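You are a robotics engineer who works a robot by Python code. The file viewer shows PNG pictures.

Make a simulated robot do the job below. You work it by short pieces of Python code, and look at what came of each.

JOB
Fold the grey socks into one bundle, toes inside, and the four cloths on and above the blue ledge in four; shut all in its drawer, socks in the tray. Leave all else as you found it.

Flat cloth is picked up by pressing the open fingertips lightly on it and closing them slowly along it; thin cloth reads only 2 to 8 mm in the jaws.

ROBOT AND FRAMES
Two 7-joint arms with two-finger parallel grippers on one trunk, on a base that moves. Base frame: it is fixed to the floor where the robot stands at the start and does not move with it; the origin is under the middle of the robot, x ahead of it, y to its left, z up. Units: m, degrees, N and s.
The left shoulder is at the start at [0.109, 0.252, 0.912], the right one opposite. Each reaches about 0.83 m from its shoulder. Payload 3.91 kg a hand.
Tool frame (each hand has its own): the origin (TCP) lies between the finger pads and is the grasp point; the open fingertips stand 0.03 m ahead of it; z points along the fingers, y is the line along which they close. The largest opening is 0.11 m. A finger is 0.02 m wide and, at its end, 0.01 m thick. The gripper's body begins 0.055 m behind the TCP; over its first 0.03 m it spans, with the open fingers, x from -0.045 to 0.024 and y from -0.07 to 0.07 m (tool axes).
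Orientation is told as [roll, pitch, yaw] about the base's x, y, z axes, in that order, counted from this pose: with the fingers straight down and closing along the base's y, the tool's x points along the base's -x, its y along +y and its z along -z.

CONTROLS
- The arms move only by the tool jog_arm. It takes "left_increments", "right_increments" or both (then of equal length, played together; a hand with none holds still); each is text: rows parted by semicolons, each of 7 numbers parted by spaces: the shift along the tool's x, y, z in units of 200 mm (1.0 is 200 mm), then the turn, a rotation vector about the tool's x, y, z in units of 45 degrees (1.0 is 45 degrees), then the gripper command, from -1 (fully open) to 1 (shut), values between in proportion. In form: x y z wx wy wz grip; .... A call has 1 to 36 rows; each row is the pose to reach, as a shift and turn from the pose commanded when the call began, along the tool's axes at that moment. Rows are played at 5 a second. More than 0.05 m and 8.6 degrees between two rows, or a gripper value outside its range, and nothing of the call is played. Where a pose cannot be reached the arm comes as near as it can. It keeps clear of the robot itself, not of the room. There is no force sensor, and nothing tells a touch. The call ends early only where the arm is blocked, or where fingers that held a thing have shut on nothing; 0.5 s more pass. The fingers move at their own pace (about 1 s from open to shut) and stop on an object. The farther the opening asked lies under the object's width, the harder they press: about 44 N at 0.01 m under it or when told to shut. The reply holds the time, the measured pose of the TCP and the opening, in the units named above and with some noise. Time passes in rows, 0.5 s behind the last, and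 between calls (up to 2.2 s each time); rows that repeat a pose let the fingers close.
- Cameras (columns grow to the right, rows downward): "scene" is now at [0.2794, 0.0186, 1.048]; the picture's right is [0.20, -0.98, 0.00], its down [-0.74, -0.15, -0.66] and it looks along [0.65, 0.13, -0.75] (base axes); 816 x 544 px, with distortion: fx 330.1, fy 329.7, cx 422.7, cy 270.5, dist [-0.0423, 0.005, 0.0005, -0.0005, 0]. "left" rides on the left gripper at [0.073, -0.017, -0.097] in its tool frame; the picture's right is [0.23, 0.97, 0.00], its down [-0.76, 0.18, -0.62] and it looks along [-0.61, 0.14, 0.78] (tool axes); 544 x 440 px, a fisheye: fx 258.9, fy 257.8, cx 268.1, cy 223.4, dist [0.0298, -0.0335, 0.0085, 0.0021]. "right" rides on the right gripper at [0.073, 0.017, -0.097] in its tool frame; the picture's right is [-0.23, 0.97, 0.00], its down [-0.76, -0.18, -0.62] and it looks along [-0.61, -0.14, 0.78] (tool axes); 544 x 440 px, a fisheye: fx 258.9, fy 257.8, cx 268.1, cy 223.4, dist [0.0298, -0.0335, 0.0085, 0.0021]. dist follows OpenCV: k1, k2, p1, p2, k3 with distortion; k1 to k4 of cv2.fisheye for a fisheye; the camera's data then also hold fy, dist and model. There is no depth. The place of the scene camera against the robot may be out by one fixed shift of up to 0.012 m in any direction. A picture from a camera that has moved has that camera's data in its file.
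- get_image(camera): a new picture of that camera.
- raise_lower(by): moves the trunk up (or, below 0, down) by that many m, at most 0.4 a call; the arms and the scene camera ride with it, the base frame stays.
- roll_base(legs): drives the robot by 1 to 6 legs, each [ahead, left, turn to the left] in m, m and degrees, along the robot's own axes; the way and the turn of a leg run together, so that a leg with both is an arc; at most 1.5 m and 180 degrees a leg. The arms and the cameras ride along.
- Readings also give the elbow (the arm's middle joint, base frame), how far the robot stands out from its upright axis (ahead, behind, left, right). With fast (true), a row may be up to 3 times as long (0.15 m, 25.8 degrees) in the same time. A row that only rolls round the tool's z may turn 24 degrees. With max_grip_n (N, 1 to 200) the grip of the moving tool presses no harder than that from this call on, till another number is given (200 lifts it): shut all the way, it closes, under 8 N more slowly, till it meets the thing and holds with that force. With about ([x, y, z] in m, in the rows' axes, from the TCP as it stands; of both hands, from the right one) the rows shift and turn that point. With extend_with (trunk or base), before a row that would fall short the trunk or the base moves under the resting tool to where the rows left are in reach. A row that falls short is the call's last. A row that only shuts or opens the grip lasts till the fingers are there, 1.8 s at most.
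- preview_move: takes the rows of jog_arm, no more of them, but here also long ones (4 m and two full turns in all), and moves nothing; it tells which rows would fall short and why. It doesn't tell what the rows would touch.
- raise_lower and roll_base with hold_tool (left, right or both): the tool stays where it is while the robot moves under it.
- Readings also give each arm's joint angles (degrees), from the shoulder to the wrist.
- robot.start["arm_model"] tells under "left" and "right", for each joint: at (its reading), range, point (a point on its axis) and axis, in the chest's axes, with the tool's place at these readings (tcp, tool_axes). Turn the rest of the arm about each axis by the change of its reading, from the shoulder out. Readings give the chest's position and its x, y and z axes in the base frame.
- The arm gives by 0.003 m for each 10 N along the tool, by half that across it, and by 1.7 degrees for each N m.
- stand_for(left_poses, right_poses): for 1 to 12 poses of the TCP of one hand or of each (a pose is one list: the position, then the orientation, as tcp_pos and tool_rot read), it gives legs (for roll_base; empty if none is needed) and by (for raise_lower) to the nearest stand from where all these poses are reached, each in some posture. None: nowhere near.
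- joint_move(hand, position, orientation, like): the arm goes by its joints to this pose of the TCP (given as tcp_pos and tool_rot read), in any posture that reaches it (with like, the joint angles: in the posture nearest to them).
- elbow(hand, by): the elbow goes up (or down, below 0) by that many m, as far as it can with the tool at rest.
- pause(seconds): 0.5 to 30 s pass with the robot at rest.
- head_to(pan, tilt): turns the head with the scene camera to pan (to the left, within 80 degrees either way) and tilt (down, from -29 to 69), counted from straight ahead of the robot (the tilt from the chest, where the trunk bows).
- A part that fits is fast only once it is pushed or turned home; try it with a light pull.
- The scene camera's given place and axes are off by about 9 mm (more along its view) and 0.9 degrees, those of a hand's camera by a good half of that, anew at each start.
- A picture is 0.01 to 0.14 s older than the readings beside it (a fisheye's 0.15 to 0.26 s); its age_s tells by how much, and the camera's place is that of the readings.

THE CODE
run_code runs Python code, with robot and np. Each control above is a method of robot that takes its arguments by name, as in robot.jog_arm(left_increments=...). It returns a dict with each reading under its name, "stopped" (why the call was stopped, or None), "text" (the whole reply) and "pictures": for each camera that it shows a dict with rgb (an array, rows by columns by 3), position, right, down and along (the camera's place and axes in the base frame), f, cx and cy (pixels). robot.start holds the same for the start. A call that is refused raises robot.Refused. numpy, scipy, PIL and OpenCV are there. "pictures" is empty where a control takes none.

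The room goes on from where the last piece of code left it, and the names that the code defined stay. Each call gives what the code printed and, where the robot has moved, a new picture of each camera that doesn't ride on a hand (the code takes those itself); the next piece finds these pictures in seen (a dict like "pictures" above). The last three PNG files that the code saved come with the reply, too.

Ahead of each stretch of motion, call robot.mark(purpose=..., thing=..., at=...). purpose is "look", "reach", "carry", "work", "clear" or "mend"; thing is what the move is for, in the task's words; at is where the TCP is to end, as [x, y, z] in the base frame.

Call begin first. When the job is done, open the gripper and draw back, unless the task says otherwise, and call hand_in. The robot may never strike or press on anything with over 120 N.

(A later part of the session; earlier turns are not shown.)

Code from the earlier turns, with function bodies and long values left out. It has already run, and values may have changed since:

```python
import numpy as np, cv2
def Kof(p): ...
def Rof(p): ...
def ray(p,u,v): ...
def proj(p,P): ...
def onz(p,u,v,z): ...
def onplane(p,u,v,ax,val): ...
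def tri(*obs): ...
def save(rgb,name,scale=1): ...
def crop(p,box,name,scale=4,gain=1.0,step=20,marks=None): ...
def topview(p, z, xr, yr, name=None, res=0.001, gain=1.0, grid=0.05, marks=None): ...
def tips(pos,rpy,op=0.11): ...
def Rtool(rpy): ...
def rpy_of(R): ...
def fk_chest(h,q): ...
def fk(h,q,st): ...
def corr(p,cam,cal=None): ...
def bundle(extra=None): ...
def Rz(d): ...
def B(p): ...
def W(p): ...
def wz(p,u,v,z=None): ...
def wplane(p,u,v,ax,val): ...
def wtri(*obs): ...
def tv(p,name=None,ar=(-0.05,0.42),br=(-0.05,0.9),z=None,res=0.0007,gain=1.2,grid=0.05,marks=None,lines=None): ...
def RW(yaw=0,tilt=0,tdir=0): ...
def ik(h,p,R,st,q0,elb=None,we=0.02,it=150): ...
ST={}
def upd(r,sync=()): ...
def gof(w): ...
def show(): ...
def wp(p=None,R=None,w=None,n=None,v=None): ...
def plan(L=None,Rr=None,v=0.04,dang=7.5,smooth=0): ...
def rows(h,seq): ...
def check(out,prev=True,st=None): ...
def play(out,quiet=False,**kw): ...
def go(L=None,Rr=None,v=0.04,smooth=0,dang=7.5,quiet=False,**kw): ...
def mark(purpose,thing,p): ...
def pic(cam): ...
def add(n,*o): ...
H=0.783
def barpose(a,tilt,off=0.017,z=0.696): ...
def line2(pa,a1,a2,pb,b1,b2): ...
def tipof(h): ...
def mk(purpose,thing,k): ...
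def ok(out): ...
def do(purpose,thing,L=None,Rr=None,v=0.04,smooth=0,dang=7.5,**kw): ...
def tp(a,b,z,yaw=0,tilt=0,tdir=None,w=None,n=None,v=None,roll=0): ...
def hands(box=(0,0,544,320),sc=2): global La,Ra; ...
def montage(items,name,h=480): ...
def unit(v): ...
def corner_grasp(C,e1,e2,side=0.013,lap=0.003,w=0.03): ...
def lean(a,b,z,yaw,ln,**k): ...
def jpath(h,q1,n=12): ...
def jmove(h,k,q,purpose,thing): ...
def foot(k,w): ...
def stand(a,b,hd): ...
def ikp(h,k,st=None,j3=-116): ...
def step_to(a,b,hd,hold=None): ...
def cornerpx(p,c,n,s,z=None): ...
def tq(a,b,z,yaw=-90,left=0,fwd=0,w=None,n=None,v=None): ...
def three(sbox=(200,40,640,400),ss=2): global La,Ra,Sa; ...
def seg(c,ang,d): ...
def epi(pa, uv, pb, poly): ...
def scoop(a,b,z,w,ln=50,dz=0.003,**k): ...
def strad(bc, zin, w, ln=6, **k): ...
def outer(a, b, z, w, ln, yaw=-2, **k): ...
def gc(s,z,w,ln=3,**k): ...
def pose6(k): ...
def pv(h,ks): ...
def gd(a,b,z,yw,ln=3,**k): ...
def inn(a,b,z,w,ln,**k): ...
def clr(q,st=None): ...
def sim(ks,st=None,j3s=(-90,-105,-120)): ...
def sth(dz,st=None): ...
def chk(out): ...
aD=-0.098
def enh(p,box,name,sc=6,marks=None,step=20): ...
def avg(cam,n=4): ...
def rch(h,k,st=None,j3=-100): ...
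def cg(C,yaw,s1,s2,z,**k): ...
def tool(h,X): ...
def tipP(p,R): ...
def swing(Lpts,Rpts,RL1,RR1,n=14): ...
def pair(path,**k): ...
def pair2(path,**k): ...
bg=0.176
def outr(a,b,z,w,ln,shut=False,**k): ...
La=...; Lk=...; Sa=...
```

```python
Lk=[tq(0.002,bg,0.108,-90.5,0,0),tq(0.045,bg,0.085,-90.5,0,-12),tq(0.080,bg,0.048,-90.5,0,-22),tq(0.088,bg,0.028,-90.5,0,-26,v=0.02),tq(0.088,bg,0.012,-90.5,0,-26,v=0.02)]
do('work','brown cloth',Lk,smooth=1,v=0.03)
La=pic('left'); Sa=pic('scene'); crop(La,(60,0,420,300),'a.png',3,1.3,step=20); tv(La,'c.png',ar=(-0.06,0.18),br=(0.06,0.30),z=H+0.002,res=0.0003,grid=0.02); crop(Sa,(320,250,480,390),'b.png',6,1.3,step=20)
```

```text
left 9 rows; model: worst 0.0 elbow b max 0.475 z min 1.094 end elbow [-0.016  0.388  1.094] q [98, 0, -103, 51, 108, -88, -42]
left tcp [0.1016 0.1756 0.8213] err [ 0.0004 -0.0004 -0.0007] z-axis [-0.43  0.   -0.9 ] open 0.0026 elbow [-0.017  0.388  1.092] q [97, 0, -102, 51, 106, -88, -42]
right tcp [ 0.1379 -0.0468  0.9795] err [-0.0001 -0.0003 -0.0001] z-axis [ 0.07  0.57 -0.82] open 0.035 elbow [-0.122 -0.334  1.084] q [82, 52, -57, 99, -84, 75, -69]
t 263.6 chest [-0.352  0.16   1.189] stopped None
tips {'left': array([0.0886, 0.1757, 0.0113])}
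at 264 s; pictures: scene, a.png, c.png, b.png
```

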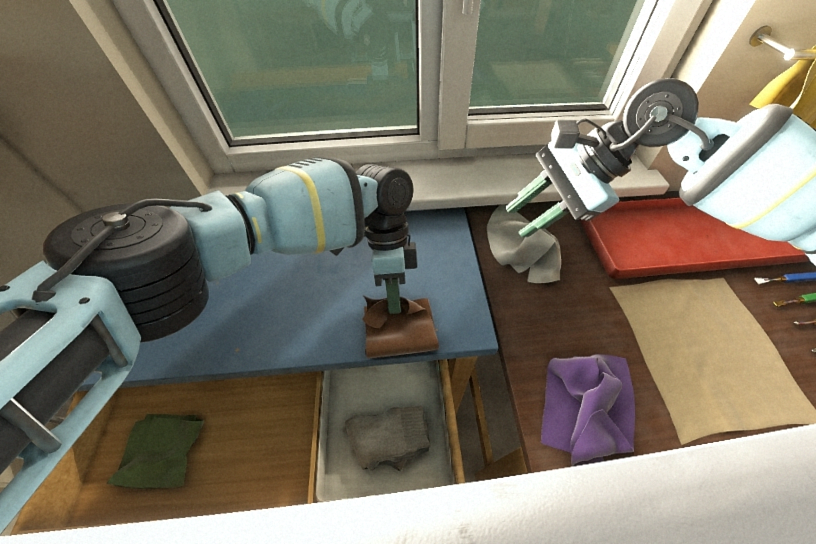

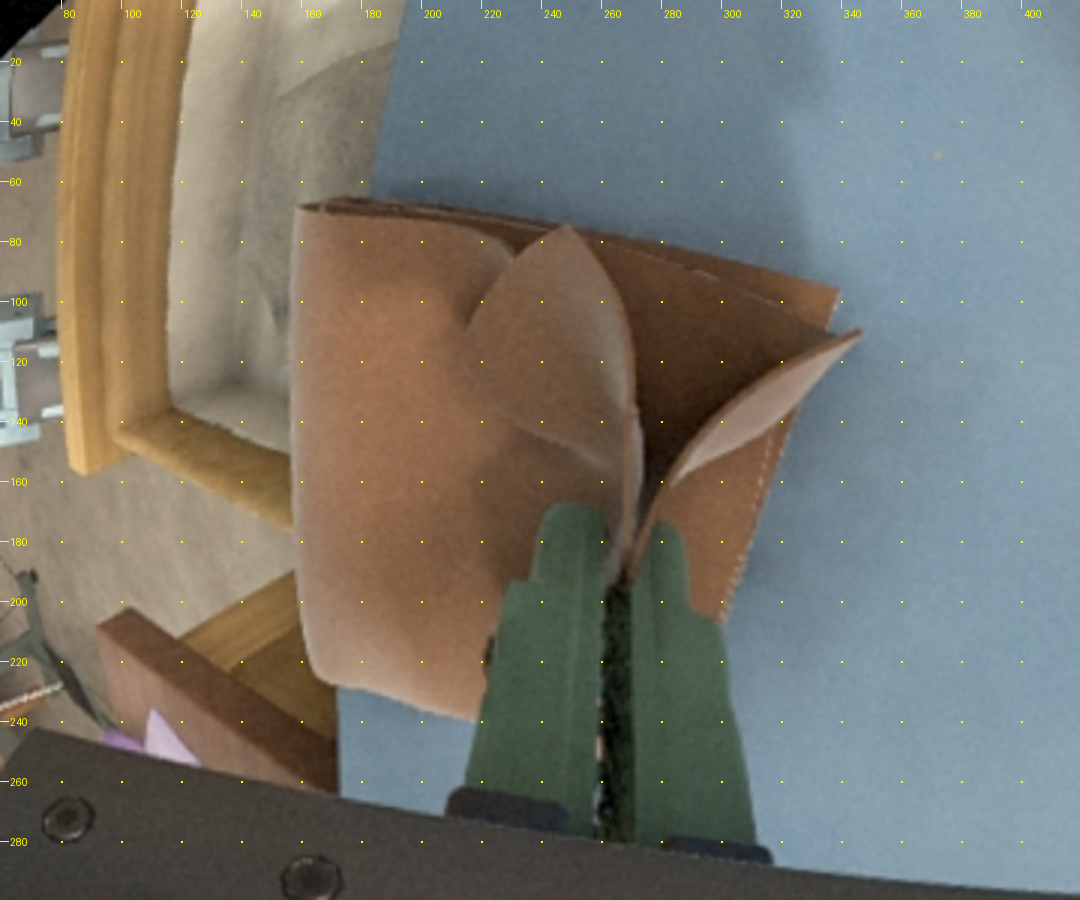

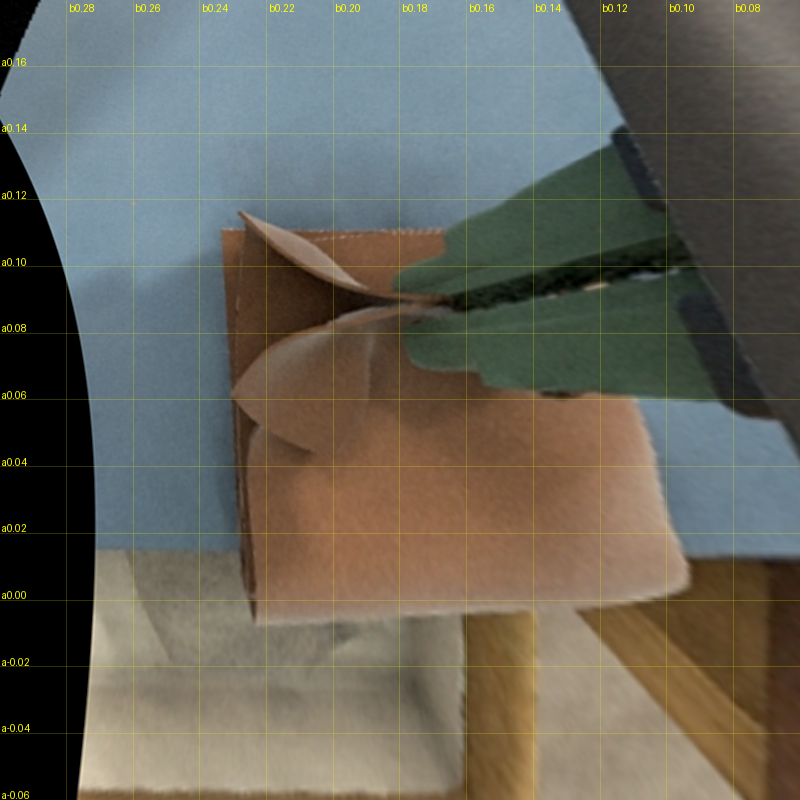

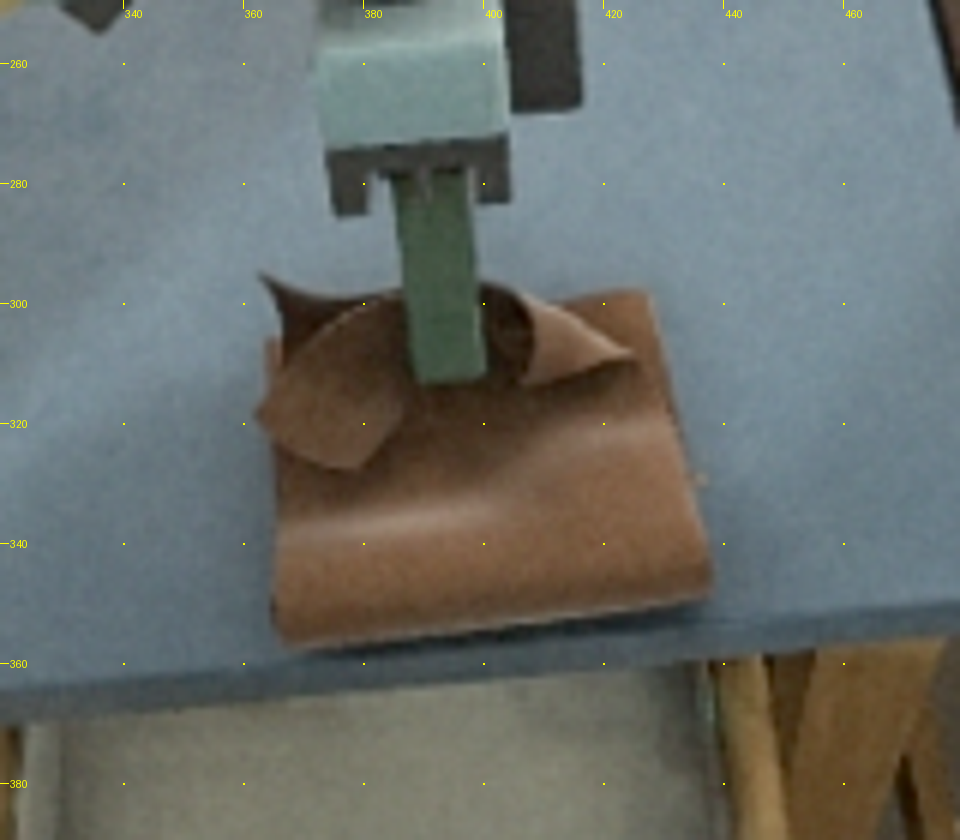

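```python
Lk=[tq(0.090,bg,0.012,-90.5,0,-34,n=1),tq(0.104,bg,0.014,-90.5,0,-28,w=0.016,n=1),tq(0.128,bg,0.011,-90.5,0,-14,w=0.02,n=2),tq(0.135,bg,0.04,-90.5,0,-4,w=0.03,n=2),tq(0.06,bg,0.065,-90.5,0,14,w=0.036),inn(0.002,bg-0.003,0.05,0.04,32)]
do('clear','brown cloth',Lk,dang=8.3)
La=pic('left'); Sa=pic('scene'); crop(La,(160,20,460,280),'a.png',4,1.3,step=20); tv(La,'c.png',ar=(-0.06,0.18),br=(0.06,0.30),z=H+0.002,res=0.0003,grid=0.02); crop(Sa,(320,250,480,390),'b.png',6,1.3,step=20)
```

```text
left 12 rows; model: worst 0.0 elbow b max 0.46 z min 1.079 end elbow [-0.005  0.415  1.153] q [110, 4, -123, 123, 42, -84, 41]
left tcp [-0.0301  0.1733  0.8479] err [0.0008 0.0003 0.0001] z-axis [ 0.53 -0.   -0.85] open 0.0406 elbow [-0.005  0.417  1.151] q [109, 4, -122, 123, 42, -84, 40]
right tcp [ 0.138  -0.0473  0.9793] err [-0.     -0.0008 -0.0003] z-axis [ 0.07  0.57 -0.82] open 0.035 elbow [-0.122 -0.334  1.084] q [82, 52, -57, 99, -84, 75, -70]
t 267.3 chest [-0.353  0.16   1.19 ] stopped None
tips {'left': array([-0.0142,  0.1732,  0.0394])}
at 267 s; pictures: scene, a.png, c.png, b.png
```

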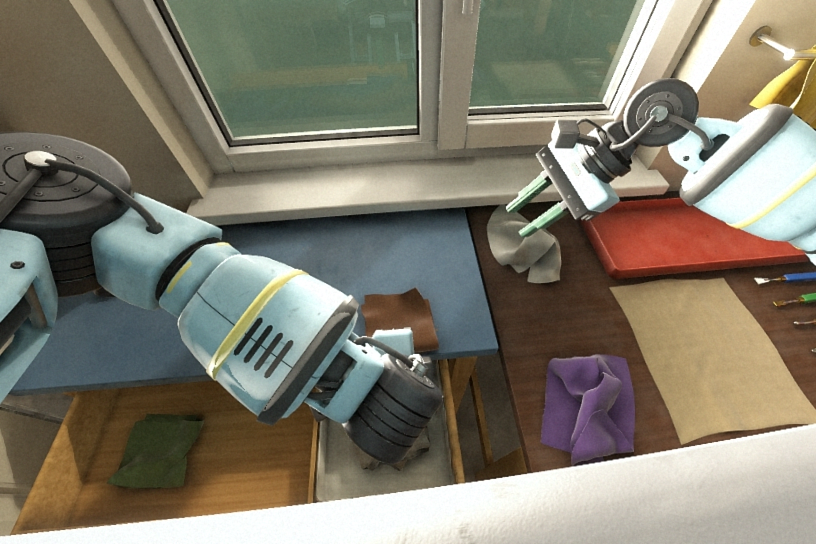

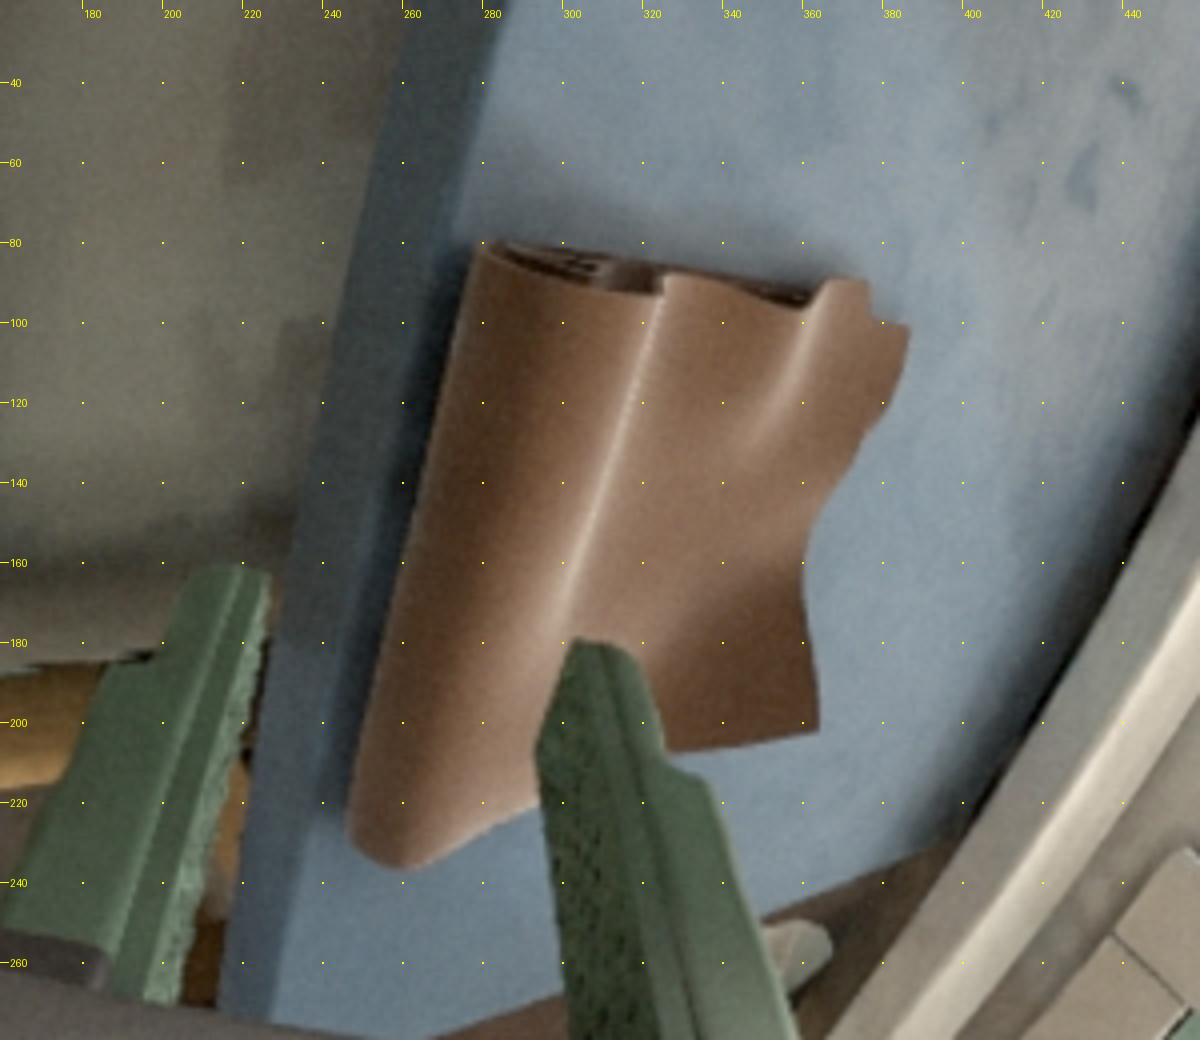

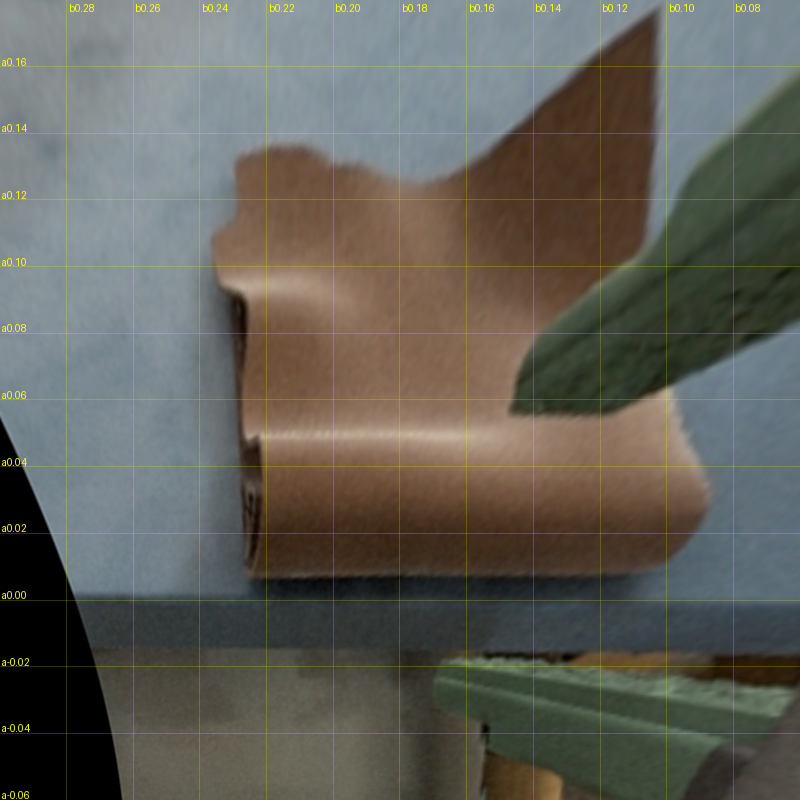

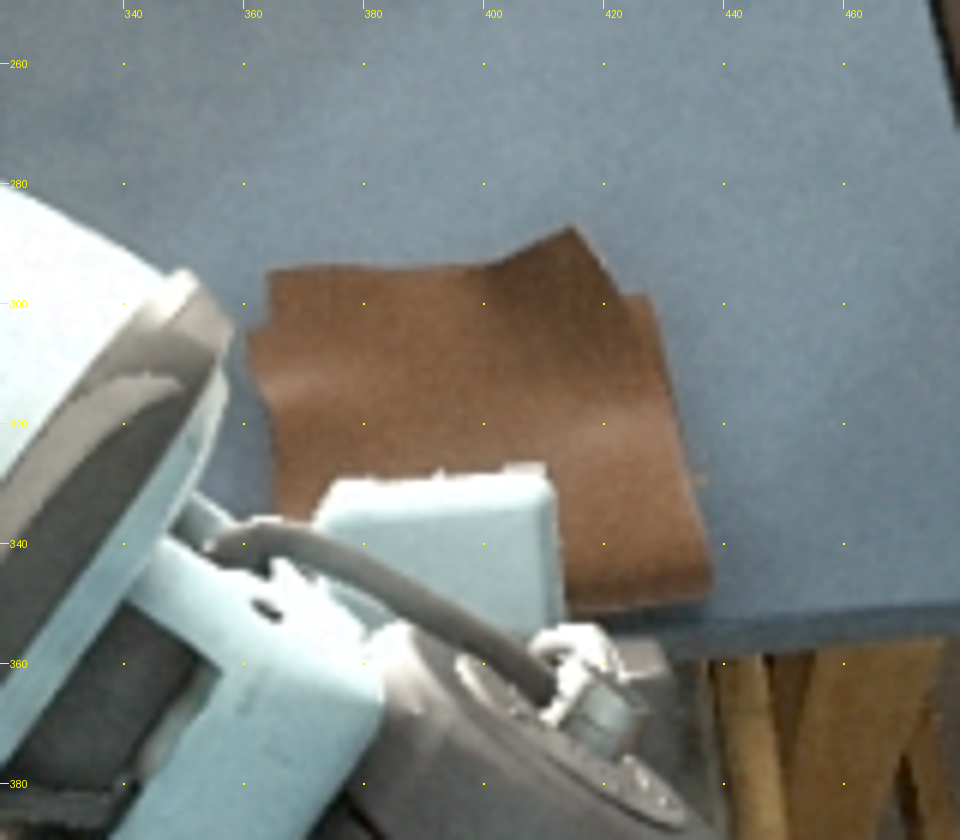

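```python
bg=0.170
Lk=[inn(0.030,bg,0.026,0.058,34),inn(0.036,bg,0.010,0.058,36,n=1),inn(0.026,bg,0.004,0.052,40,n=1),inn(0.021,bg,-0.0015,0.048,44,n=1),inn(0.002,bg,-0.0015,0.040,50,n=2)]
do('reach','brown cloth',Lk)
La=pic('left'); crop(La,(140,40,440,300),'a.png',4,1.3,step=20); Sa=pic('scene'); tv(Sa,'b.png',ar=(-0.06,0.18),br=(0.06,0.30),z=H+0.004,res=0.0003,grid=0.02)
```

```text
left 6 rows; model: worst 0.0 elbow b max 0.411 z min 1.083 end elbow [-0.022  0.369  1.083] q [98, -5, -135, 114, 21, -97, 51]
left tcp [-0.0335  0.1692  0.7857] err [ 0.0003 -0.0008  0.0002] z-axis [ 0.77 -0.   -0.63] open 0.0406 elbow [-0.022  0.368  1.081] q [98, -5, -136, 114, 20, -97, 51]
right tcp [ 0.1379 -0.0474  0.9792] err [-0.0001 -0.0009 -0.0004] z-axis [ 0.07  0.57 -0.82] open 0.035 elbow [-0.122 -0.335  1.084] q [82, 52, -57, 99, -83, 75, -69]
t 268.8 chest [-0.352  0.16   1.189] stopped None
tips {'left': array([-0.0104,  0.1691, -0.0164])}
at 269 s; pictures: scene, a.png, b.png
```

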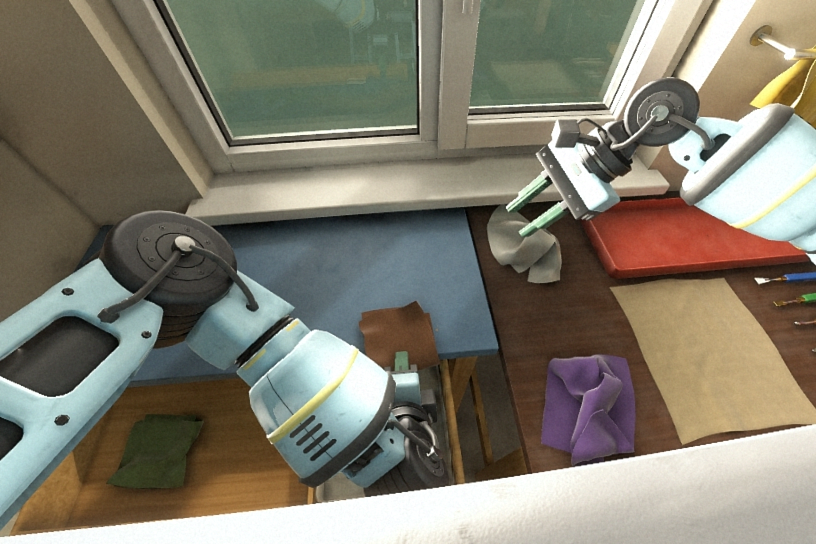

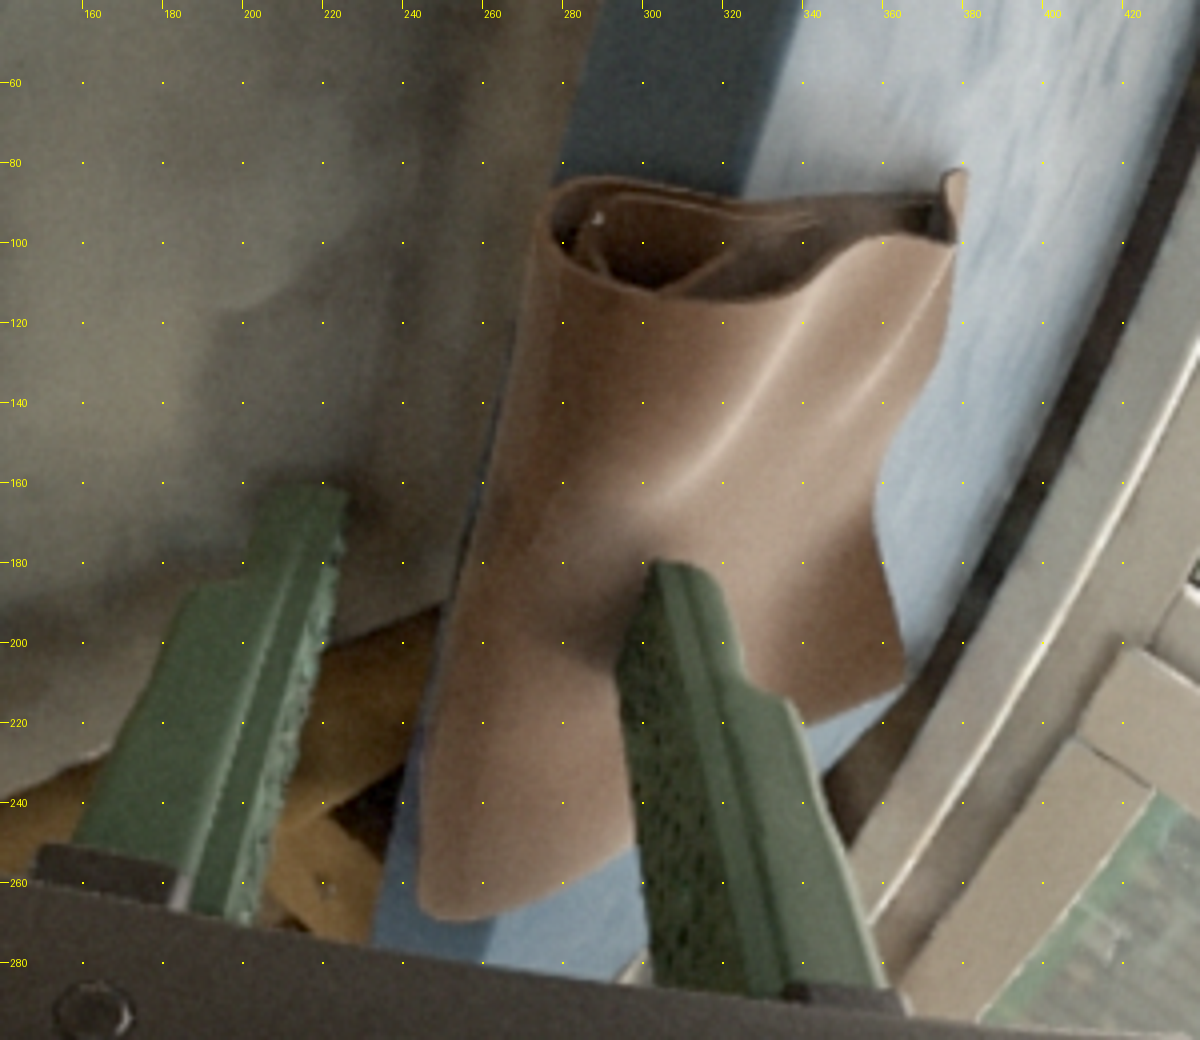

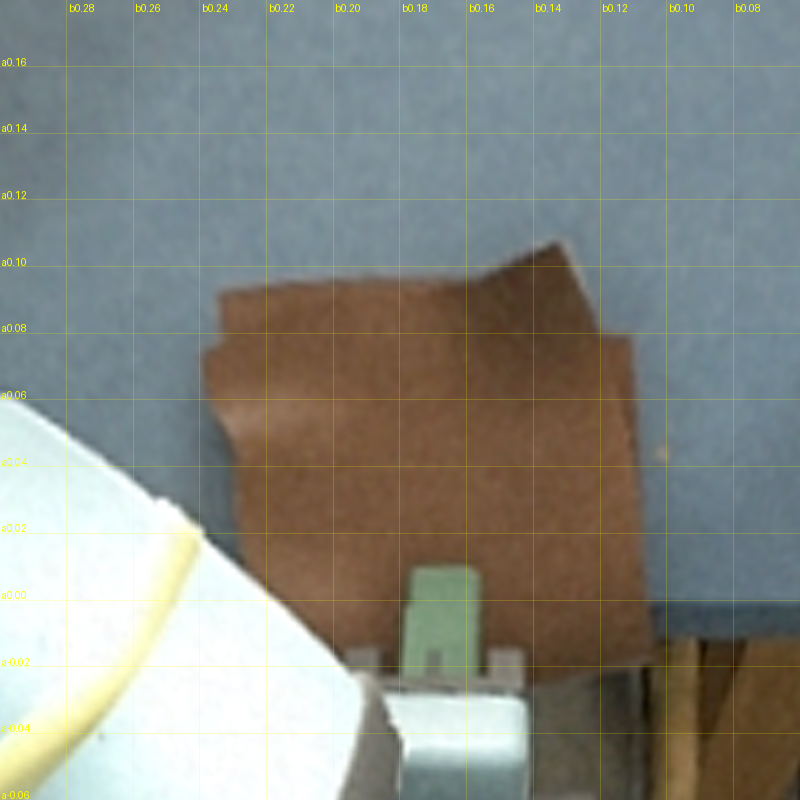

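```python
Lk=[outr(-0.0075,bg,-0.029,0.046,50,n=2),outr(-0.0065,bg,-0.015,0.027,50,n=1),outr(-0.0055,bg,-0.001,0.005,50,shut=True,n=1)]
do('reach','brown cloth',Lk)
La=pic('left'); crop(La,(140,40,440,300),'a.png',3,1.3,step=20)
Lk=[tq(0.012,0.18,0.06,-88,0,34),tq(0.03,0.23,0.115,-60,4,16),tq(0.0,0.38,0.125,-20,15,2),tq(-0.085,0.51,0.075,0,27,0),tq(-0.098,0.545,0.012,0,32,0)]
o=plan(Lk,smooth=1,dang=8.3); m=chk(o)
if ST['left_opening']>0.002 and min(m)>0.015:
    do('carry','brown cloth',Lk,smooth=1,dang=8.3)
```

```text
left 4 rows; model: worst 0.0 elbow b max 0.376 z min 1.087 end elbow [-0.017  0.374  1.096] q [101, -4, -134, 116, 22, -97, 50]
left tcp [-0.0264  0.1699  0.8036] err [ 0.0004 -0.0001  0.0004] z-axis [ 0.77 -0.   -0.64] open 0.0069 elbow [-0.017  0.373  1.098] q [101, -4, -134, 116, 22, -97, 51]
right tcp [ 0.138  -0.0473  0.9794] err [-0.     -0.0008 -0.0002] z-axis [ 0.07  0.57 -0.82] open 0.035 elbow [-0.122 -0.334  1.085] q [82, 52, -57, 99, -84, 75, -70]
t 270.3 chest [-0.353  0.16   1.19 ] stopped None
tips {'left': array([-0.0033,  0.1699,  0.0014])}
lever, wall clearance [0.087 0.096]
left 18 rows; model: worst 0.0 elbow b max 0.689 z min 1.133 end elbow [-0.152  0.687  1.141] q [105, 59, -128, 133, 51, -94, 84]
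left tcp [-0.0969  0.5294  0.82  ] err [ 0.0011  0.0003 -0.0004] z-axis [ 0.01  0.53 -0.85] open 0.0059 elbow [-0.153  0.687  1.141] q [105, 59, -128, 132, 50, -94, 84]
right tcp [ 0.1382 -0.0474  0.9793] err [ 0.0002 -0.0009 -0.0003] z-axis [ 0.07  0.57 -0.82] open 0.035 elbow [-0.122 -0.334  1.085] q [82, 52, -57, 99, -84, 75, -70]
t 274.4 chest [-0.353  0.16   1.19 ] stopped None
tips {'left': array([-0.0967,  0.5453,  0.0115])}
at 274 s; pictures: scene, a.png
```

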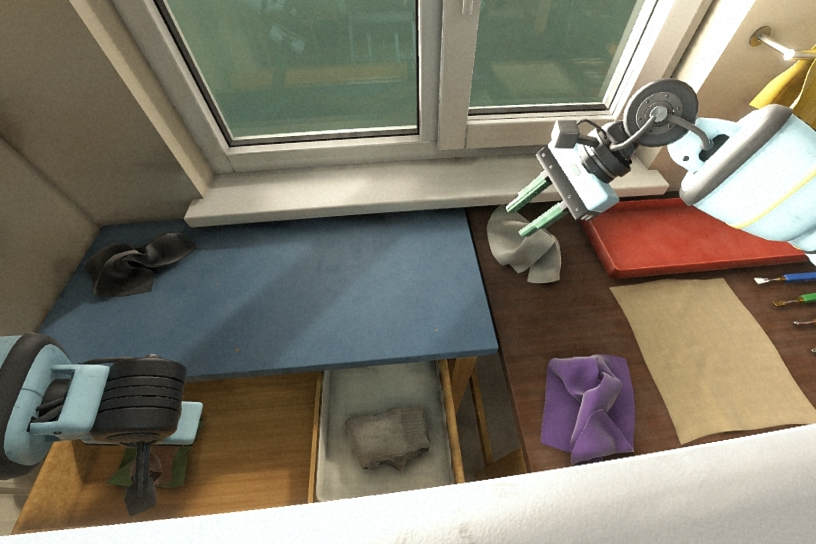

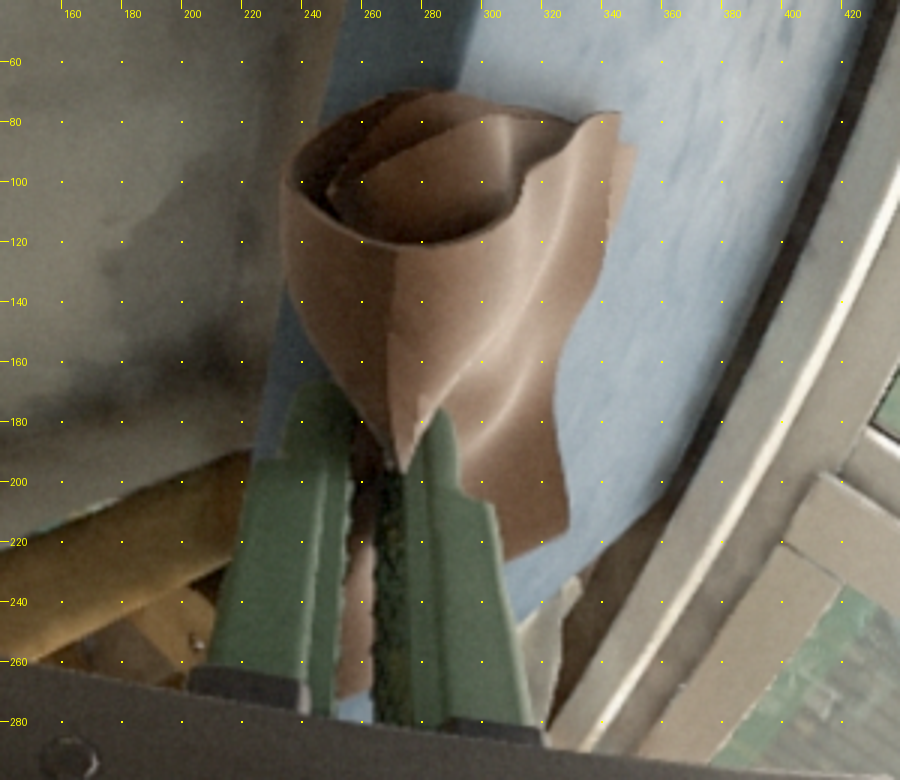

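```python
La=pic('left'); Sa=pic('scene'); crop(La,(100,0,460,280),'a.png',3,1.4,step=20); crop(Sa,(60,340,340,544),'b.png',4,1.4,step=20)
```

```text
at 275 s; pictures: a.png, b.png
```

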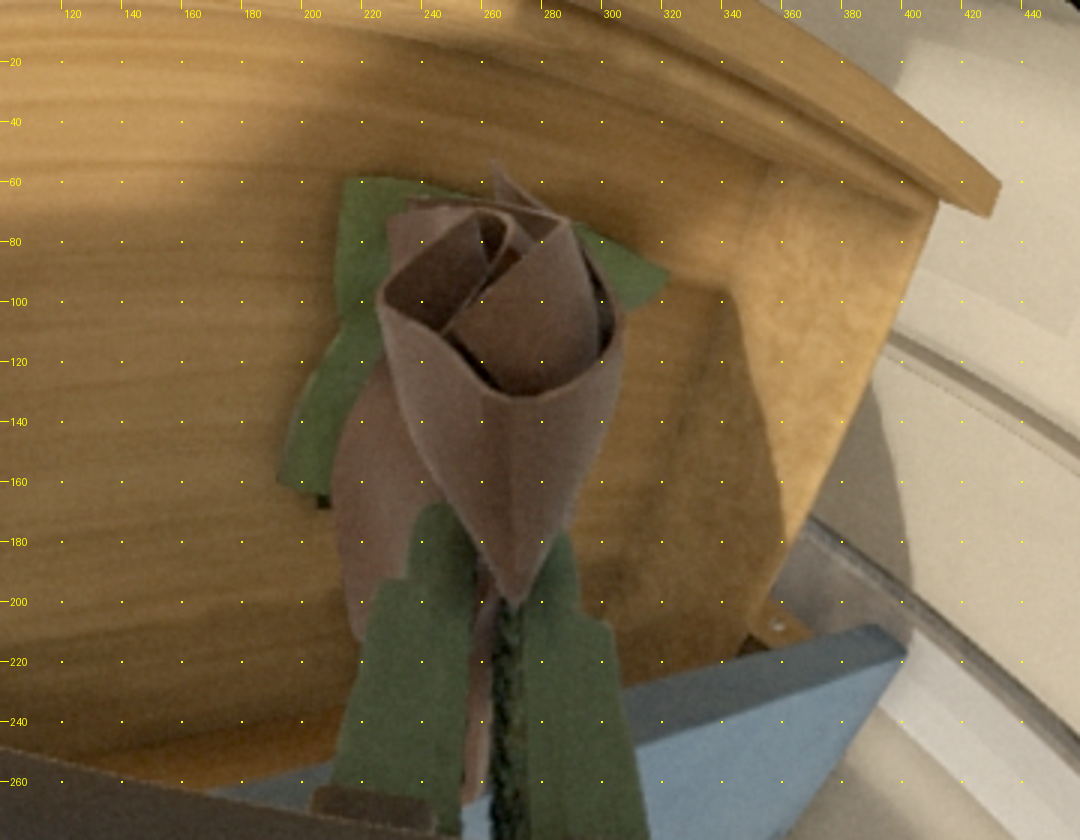

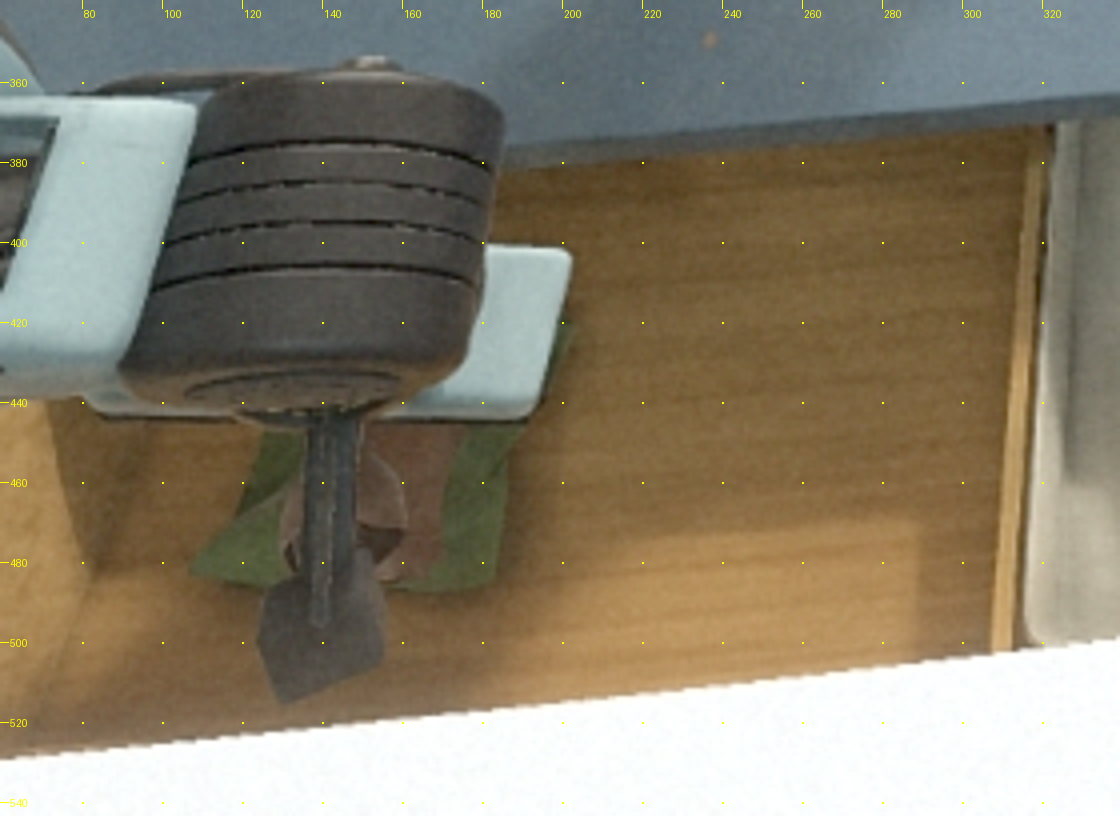

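```python
Lk=[tq(aD,0.53,-0.018,0,32,0,v=0.035),tq(aD,0.508,-0.036,0,32,0,v=0.03),tq(aD,0.48,-0.056,0,32,0,v=0.025),tq(aD,0.457,-0.083,0,30,0,v=0.025),tq(aD,0.445,-0.102,0,30,0,v=0.025),tq(aD,0.441,-0.112,0,30,0,v=0.02)]
do('carry','brown cloth',Lk,smooth=1)
La=pic('left'); crop(La,(100,0,500,300),'a.png',3,1.4,step=40)
```

```text
left 8 rows; model: worst 0.0 elbow b max 0.669 z min 1.042 end elbow [-0.086  0.581  1.042] q [86, 34, -125, 112, 49, -88, 96]
left tcp [-0.0972  0.4256  0.6963] err [ 0.0008 -0.0004 -0.0007] z-axis [ 0.    0.5  -0.86] open 0.0059 elbow [-0.086  0.58   1.041] q [86, 34, -125, 112, 49, -88, 96]
right tcp [ 0.1381 -0.0474  0.9792] err [ 0.0001 -0.0009 -0.0004] z-axis [ 0.07  0.57 -0.82] open 0.035 elbow [-0.122 -0.334  1.084] q [82, 52, -57, 99, -84, 75, -70]
t 276.9 chest [-0.353  0.16   1.189] stopped None
tips {'left': array([-0.0971,  0.4408, -0.1126])}
at 277 s; pictures: scene, a.png
```

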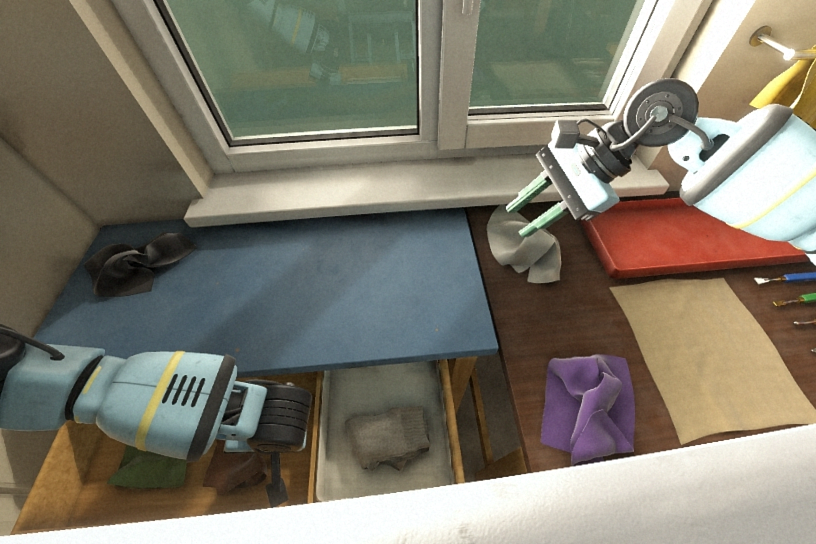

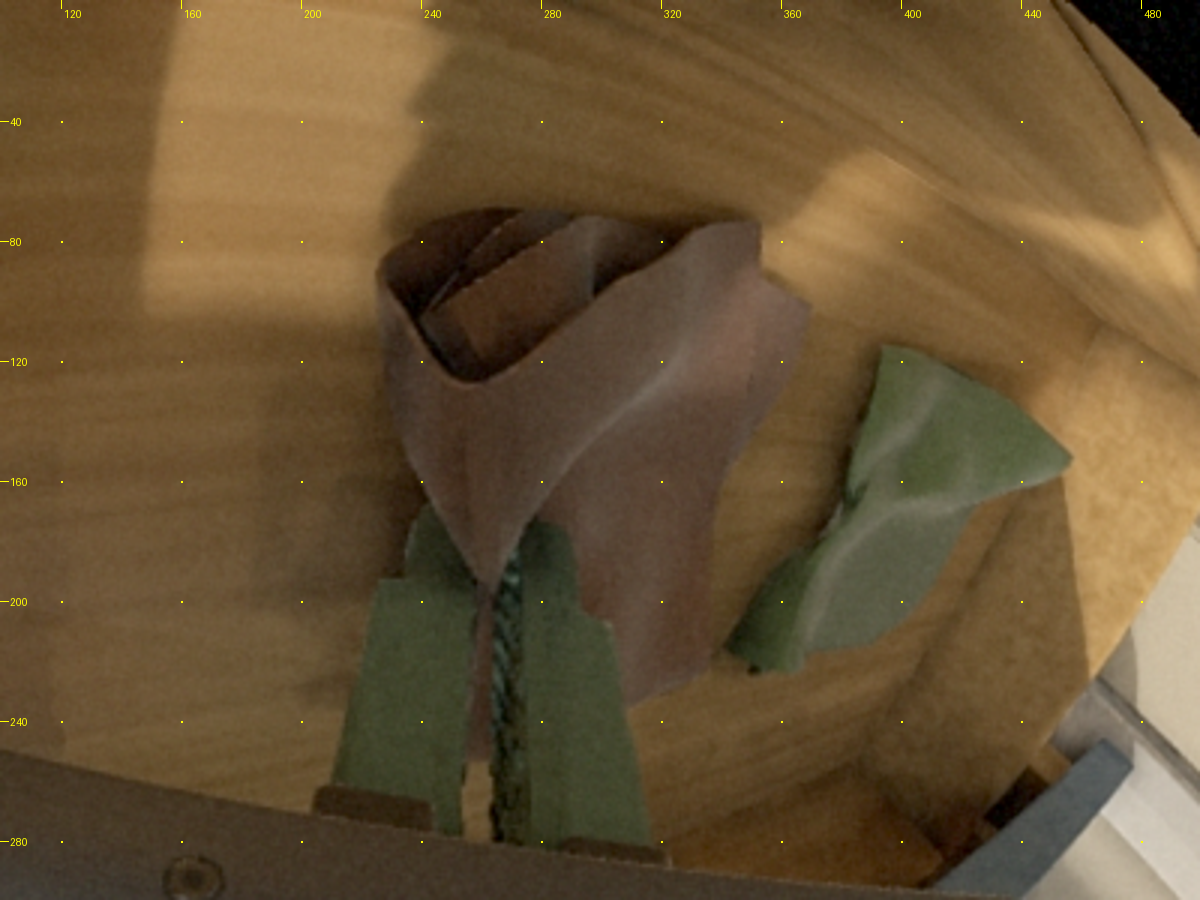

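```python
Lk=[tq(aD,0.434,-0.108,0,28,0,w=0.024,n=1),tq(aD,0.418,-0.096,0,24,0,w=0.032,n=2),tq(aD,0.42,-0.04,0,12,0,w=0.036),tq(aD+0.02,0.47,0.05,0,4,0,w=0.036)]
m=chk(plan(Lk))
do('clear','brown cloth',Lk)
La=avg('left',2); Sa=avg('scene',2); enh(La,(180,0,480,220),'a.png',4); enh(Sa,(95,390,300,510),'b.png',6); tv(La,'c.png',ar=(-0.22,0.02),br=(0.36,0.74),z=0.658,res=0.0004,grid=0.02,gain=1.5)
```

```text
lever, wall clearance [0.082 0.069]
left 8 rows; model: worst 0.0 elbow b max 0.716 z min 1.044 end elbow [-0.2    0.716  1.162] q [109, 69, -116, 137, 66, -75, 71]
left tcp [-0.0775  0.4672  0.8632] err [ 0.0005 -0.0007  0.0003] z-axis [ 0.    0.07 -1.  ] open 0.0356 elbow [-0.2    0.716  1.161] q [109, 69, -116, 137, 66, -75, 71]
right tcp [ 0.138  -0.0475  0.9789] err [-0.     -0.001  -0.0007] z-axis [ 0.07  0.57 -0.82] open 0.035 elbow [-0.122 -0.335  1.084] q [82, 52, -57, 99, -84, 75, -70]
t 279.0 chest [-0.353  0.16   1.189] stopped None
tips {'left': array([-0.0775,  0.4692,  0.0503])}
at 279 s; pictures: scene, a.png, b.png, c.png
```

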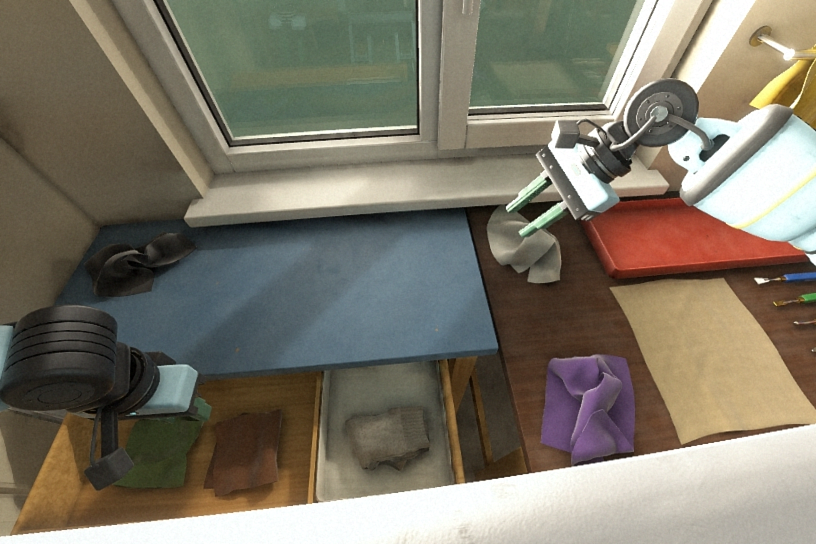

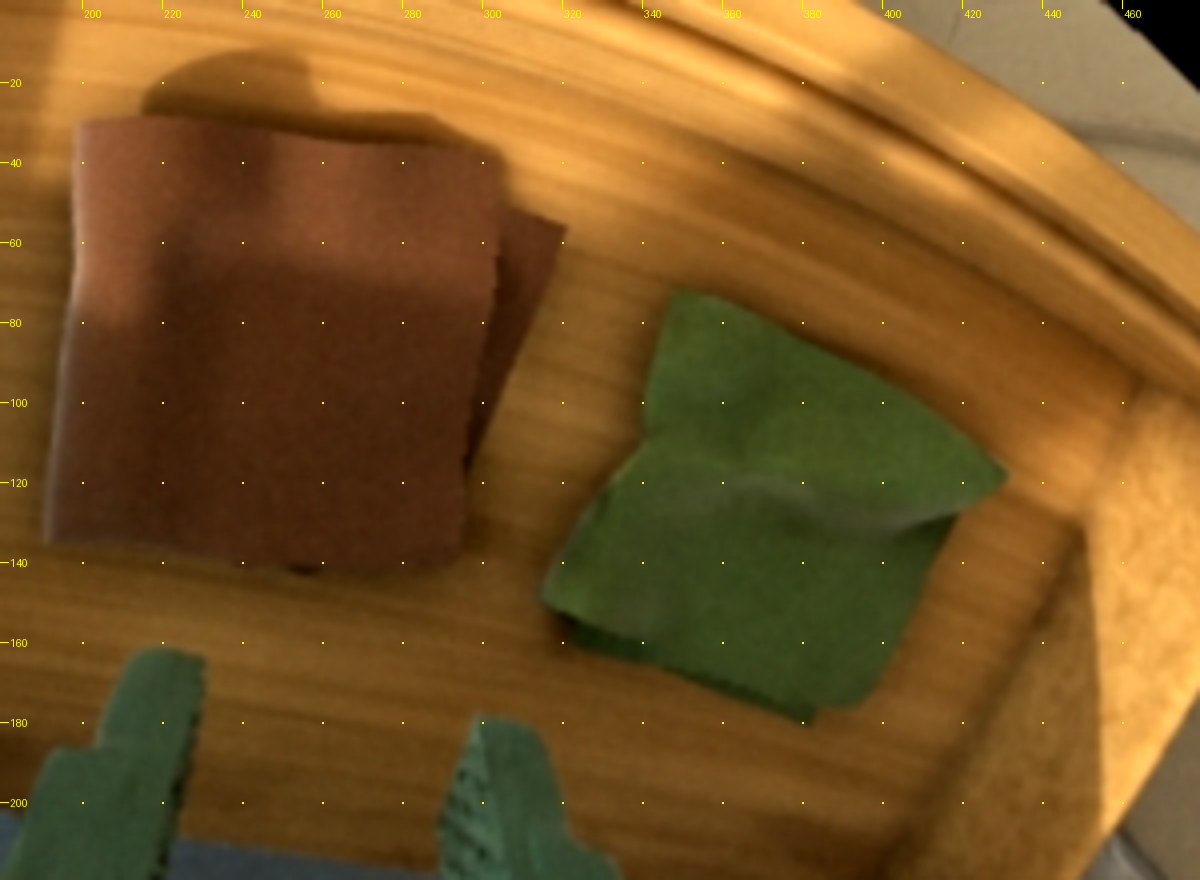

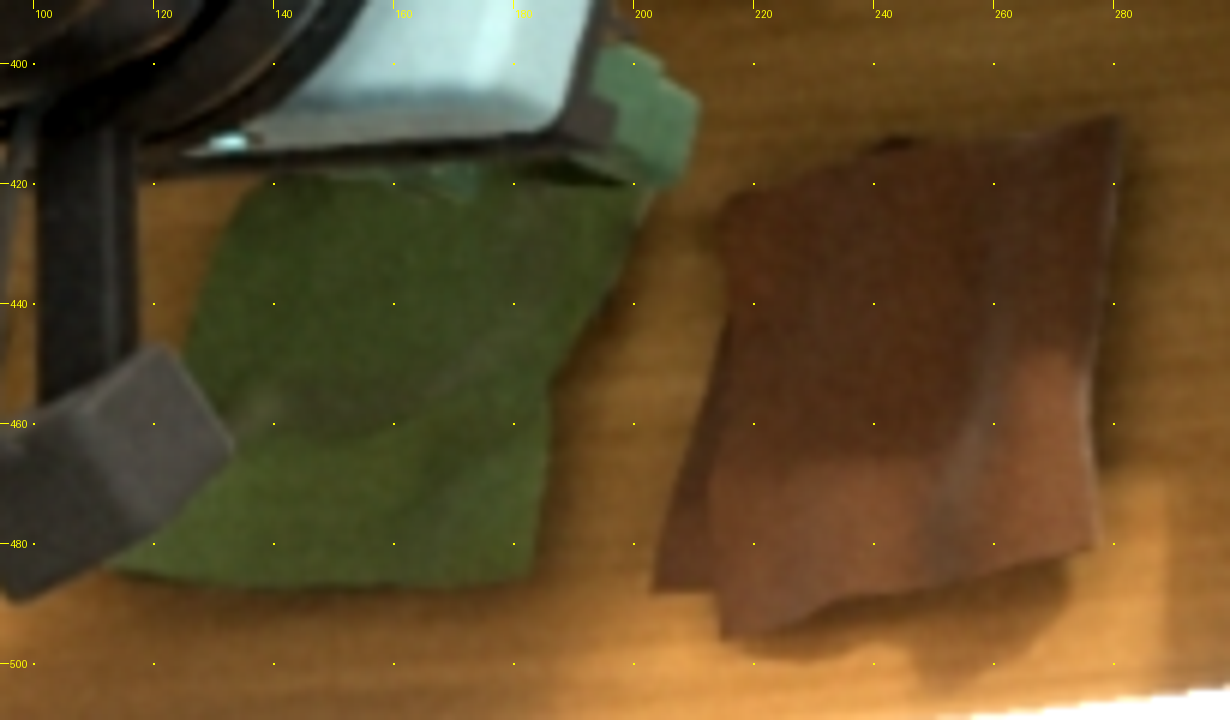

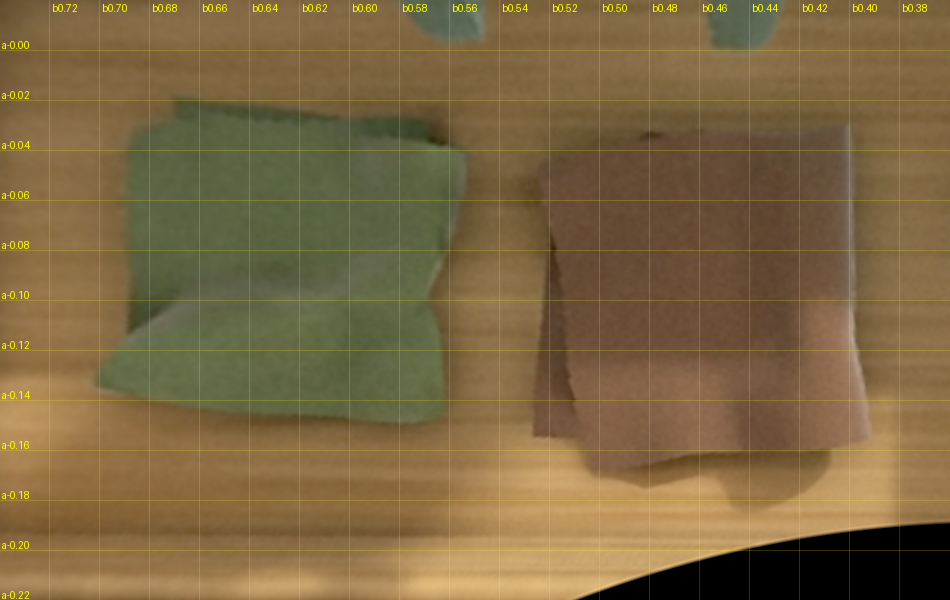

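```python
C,e1,e2=cornerpx(Sa,(150,290),(153,275),(115,295))
Lk=[tp(0.06,0.58,0.075,3,w=0.036),tp(0.185,0.665,0.065,5,w=0.036)]
m=chk(plan(Lk,smooth=1))
do('reach','dark grey cloth',Lk,smooth=1); print(clr(np.array(ST['left_joint angles'])))
La=avg('left',3); Sa=avg('scene',3); enh(La,(120,60,460,290),'a.png',3); tv(La,'c.png',ar=(0.12,0.36),br=(0.56,0.84),z=H+0.001,res=0.0003,grid=0.02,gain=1.6); enh(Sa,(70,190,220,320),'b.png',7)
```

```text
corner [0.1862 0.6553] [0.9799 0.1996] [-0.0733  0.9973]
lever, wall clearance [0.087 0.063]
left 9 rows; model: worst 0.0 elbow b max 0.722 z min 1.158 end elbow [-0.11   0.656  1.158] q [108, 51, -107, 57, 99, -72, 9]
left tcp [0.1867 0.6639 0.8786] err [ 0.0017 -0.0011  0.0006] z-axis [ 0.  0. -1.] open 0.0356 elbow [-0.11   0.655  1.154] q [107, 51, -104, 56, 98, -73, 9]
right tcp [ 0.1383 -0.0472  0.9792] err [ 0.0003 -0.0008 -0.0004] z-axis [ 0.07  0.57 -0.82] open 0.035 elbow [-0.122 -0.334  1.084] q [82, 52, -57, 99, -84, 75, -70]
t 281.5 chest [-0.352  0.16   1.189] stopped None
tips {'left': array([0.1867, 0.6639, 0.0656])}
(np.float64(0.10723796912523481), np.float64(0.12104350404666159))
at 282 s; pictures: scene, a.png, c.png, b.png
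```

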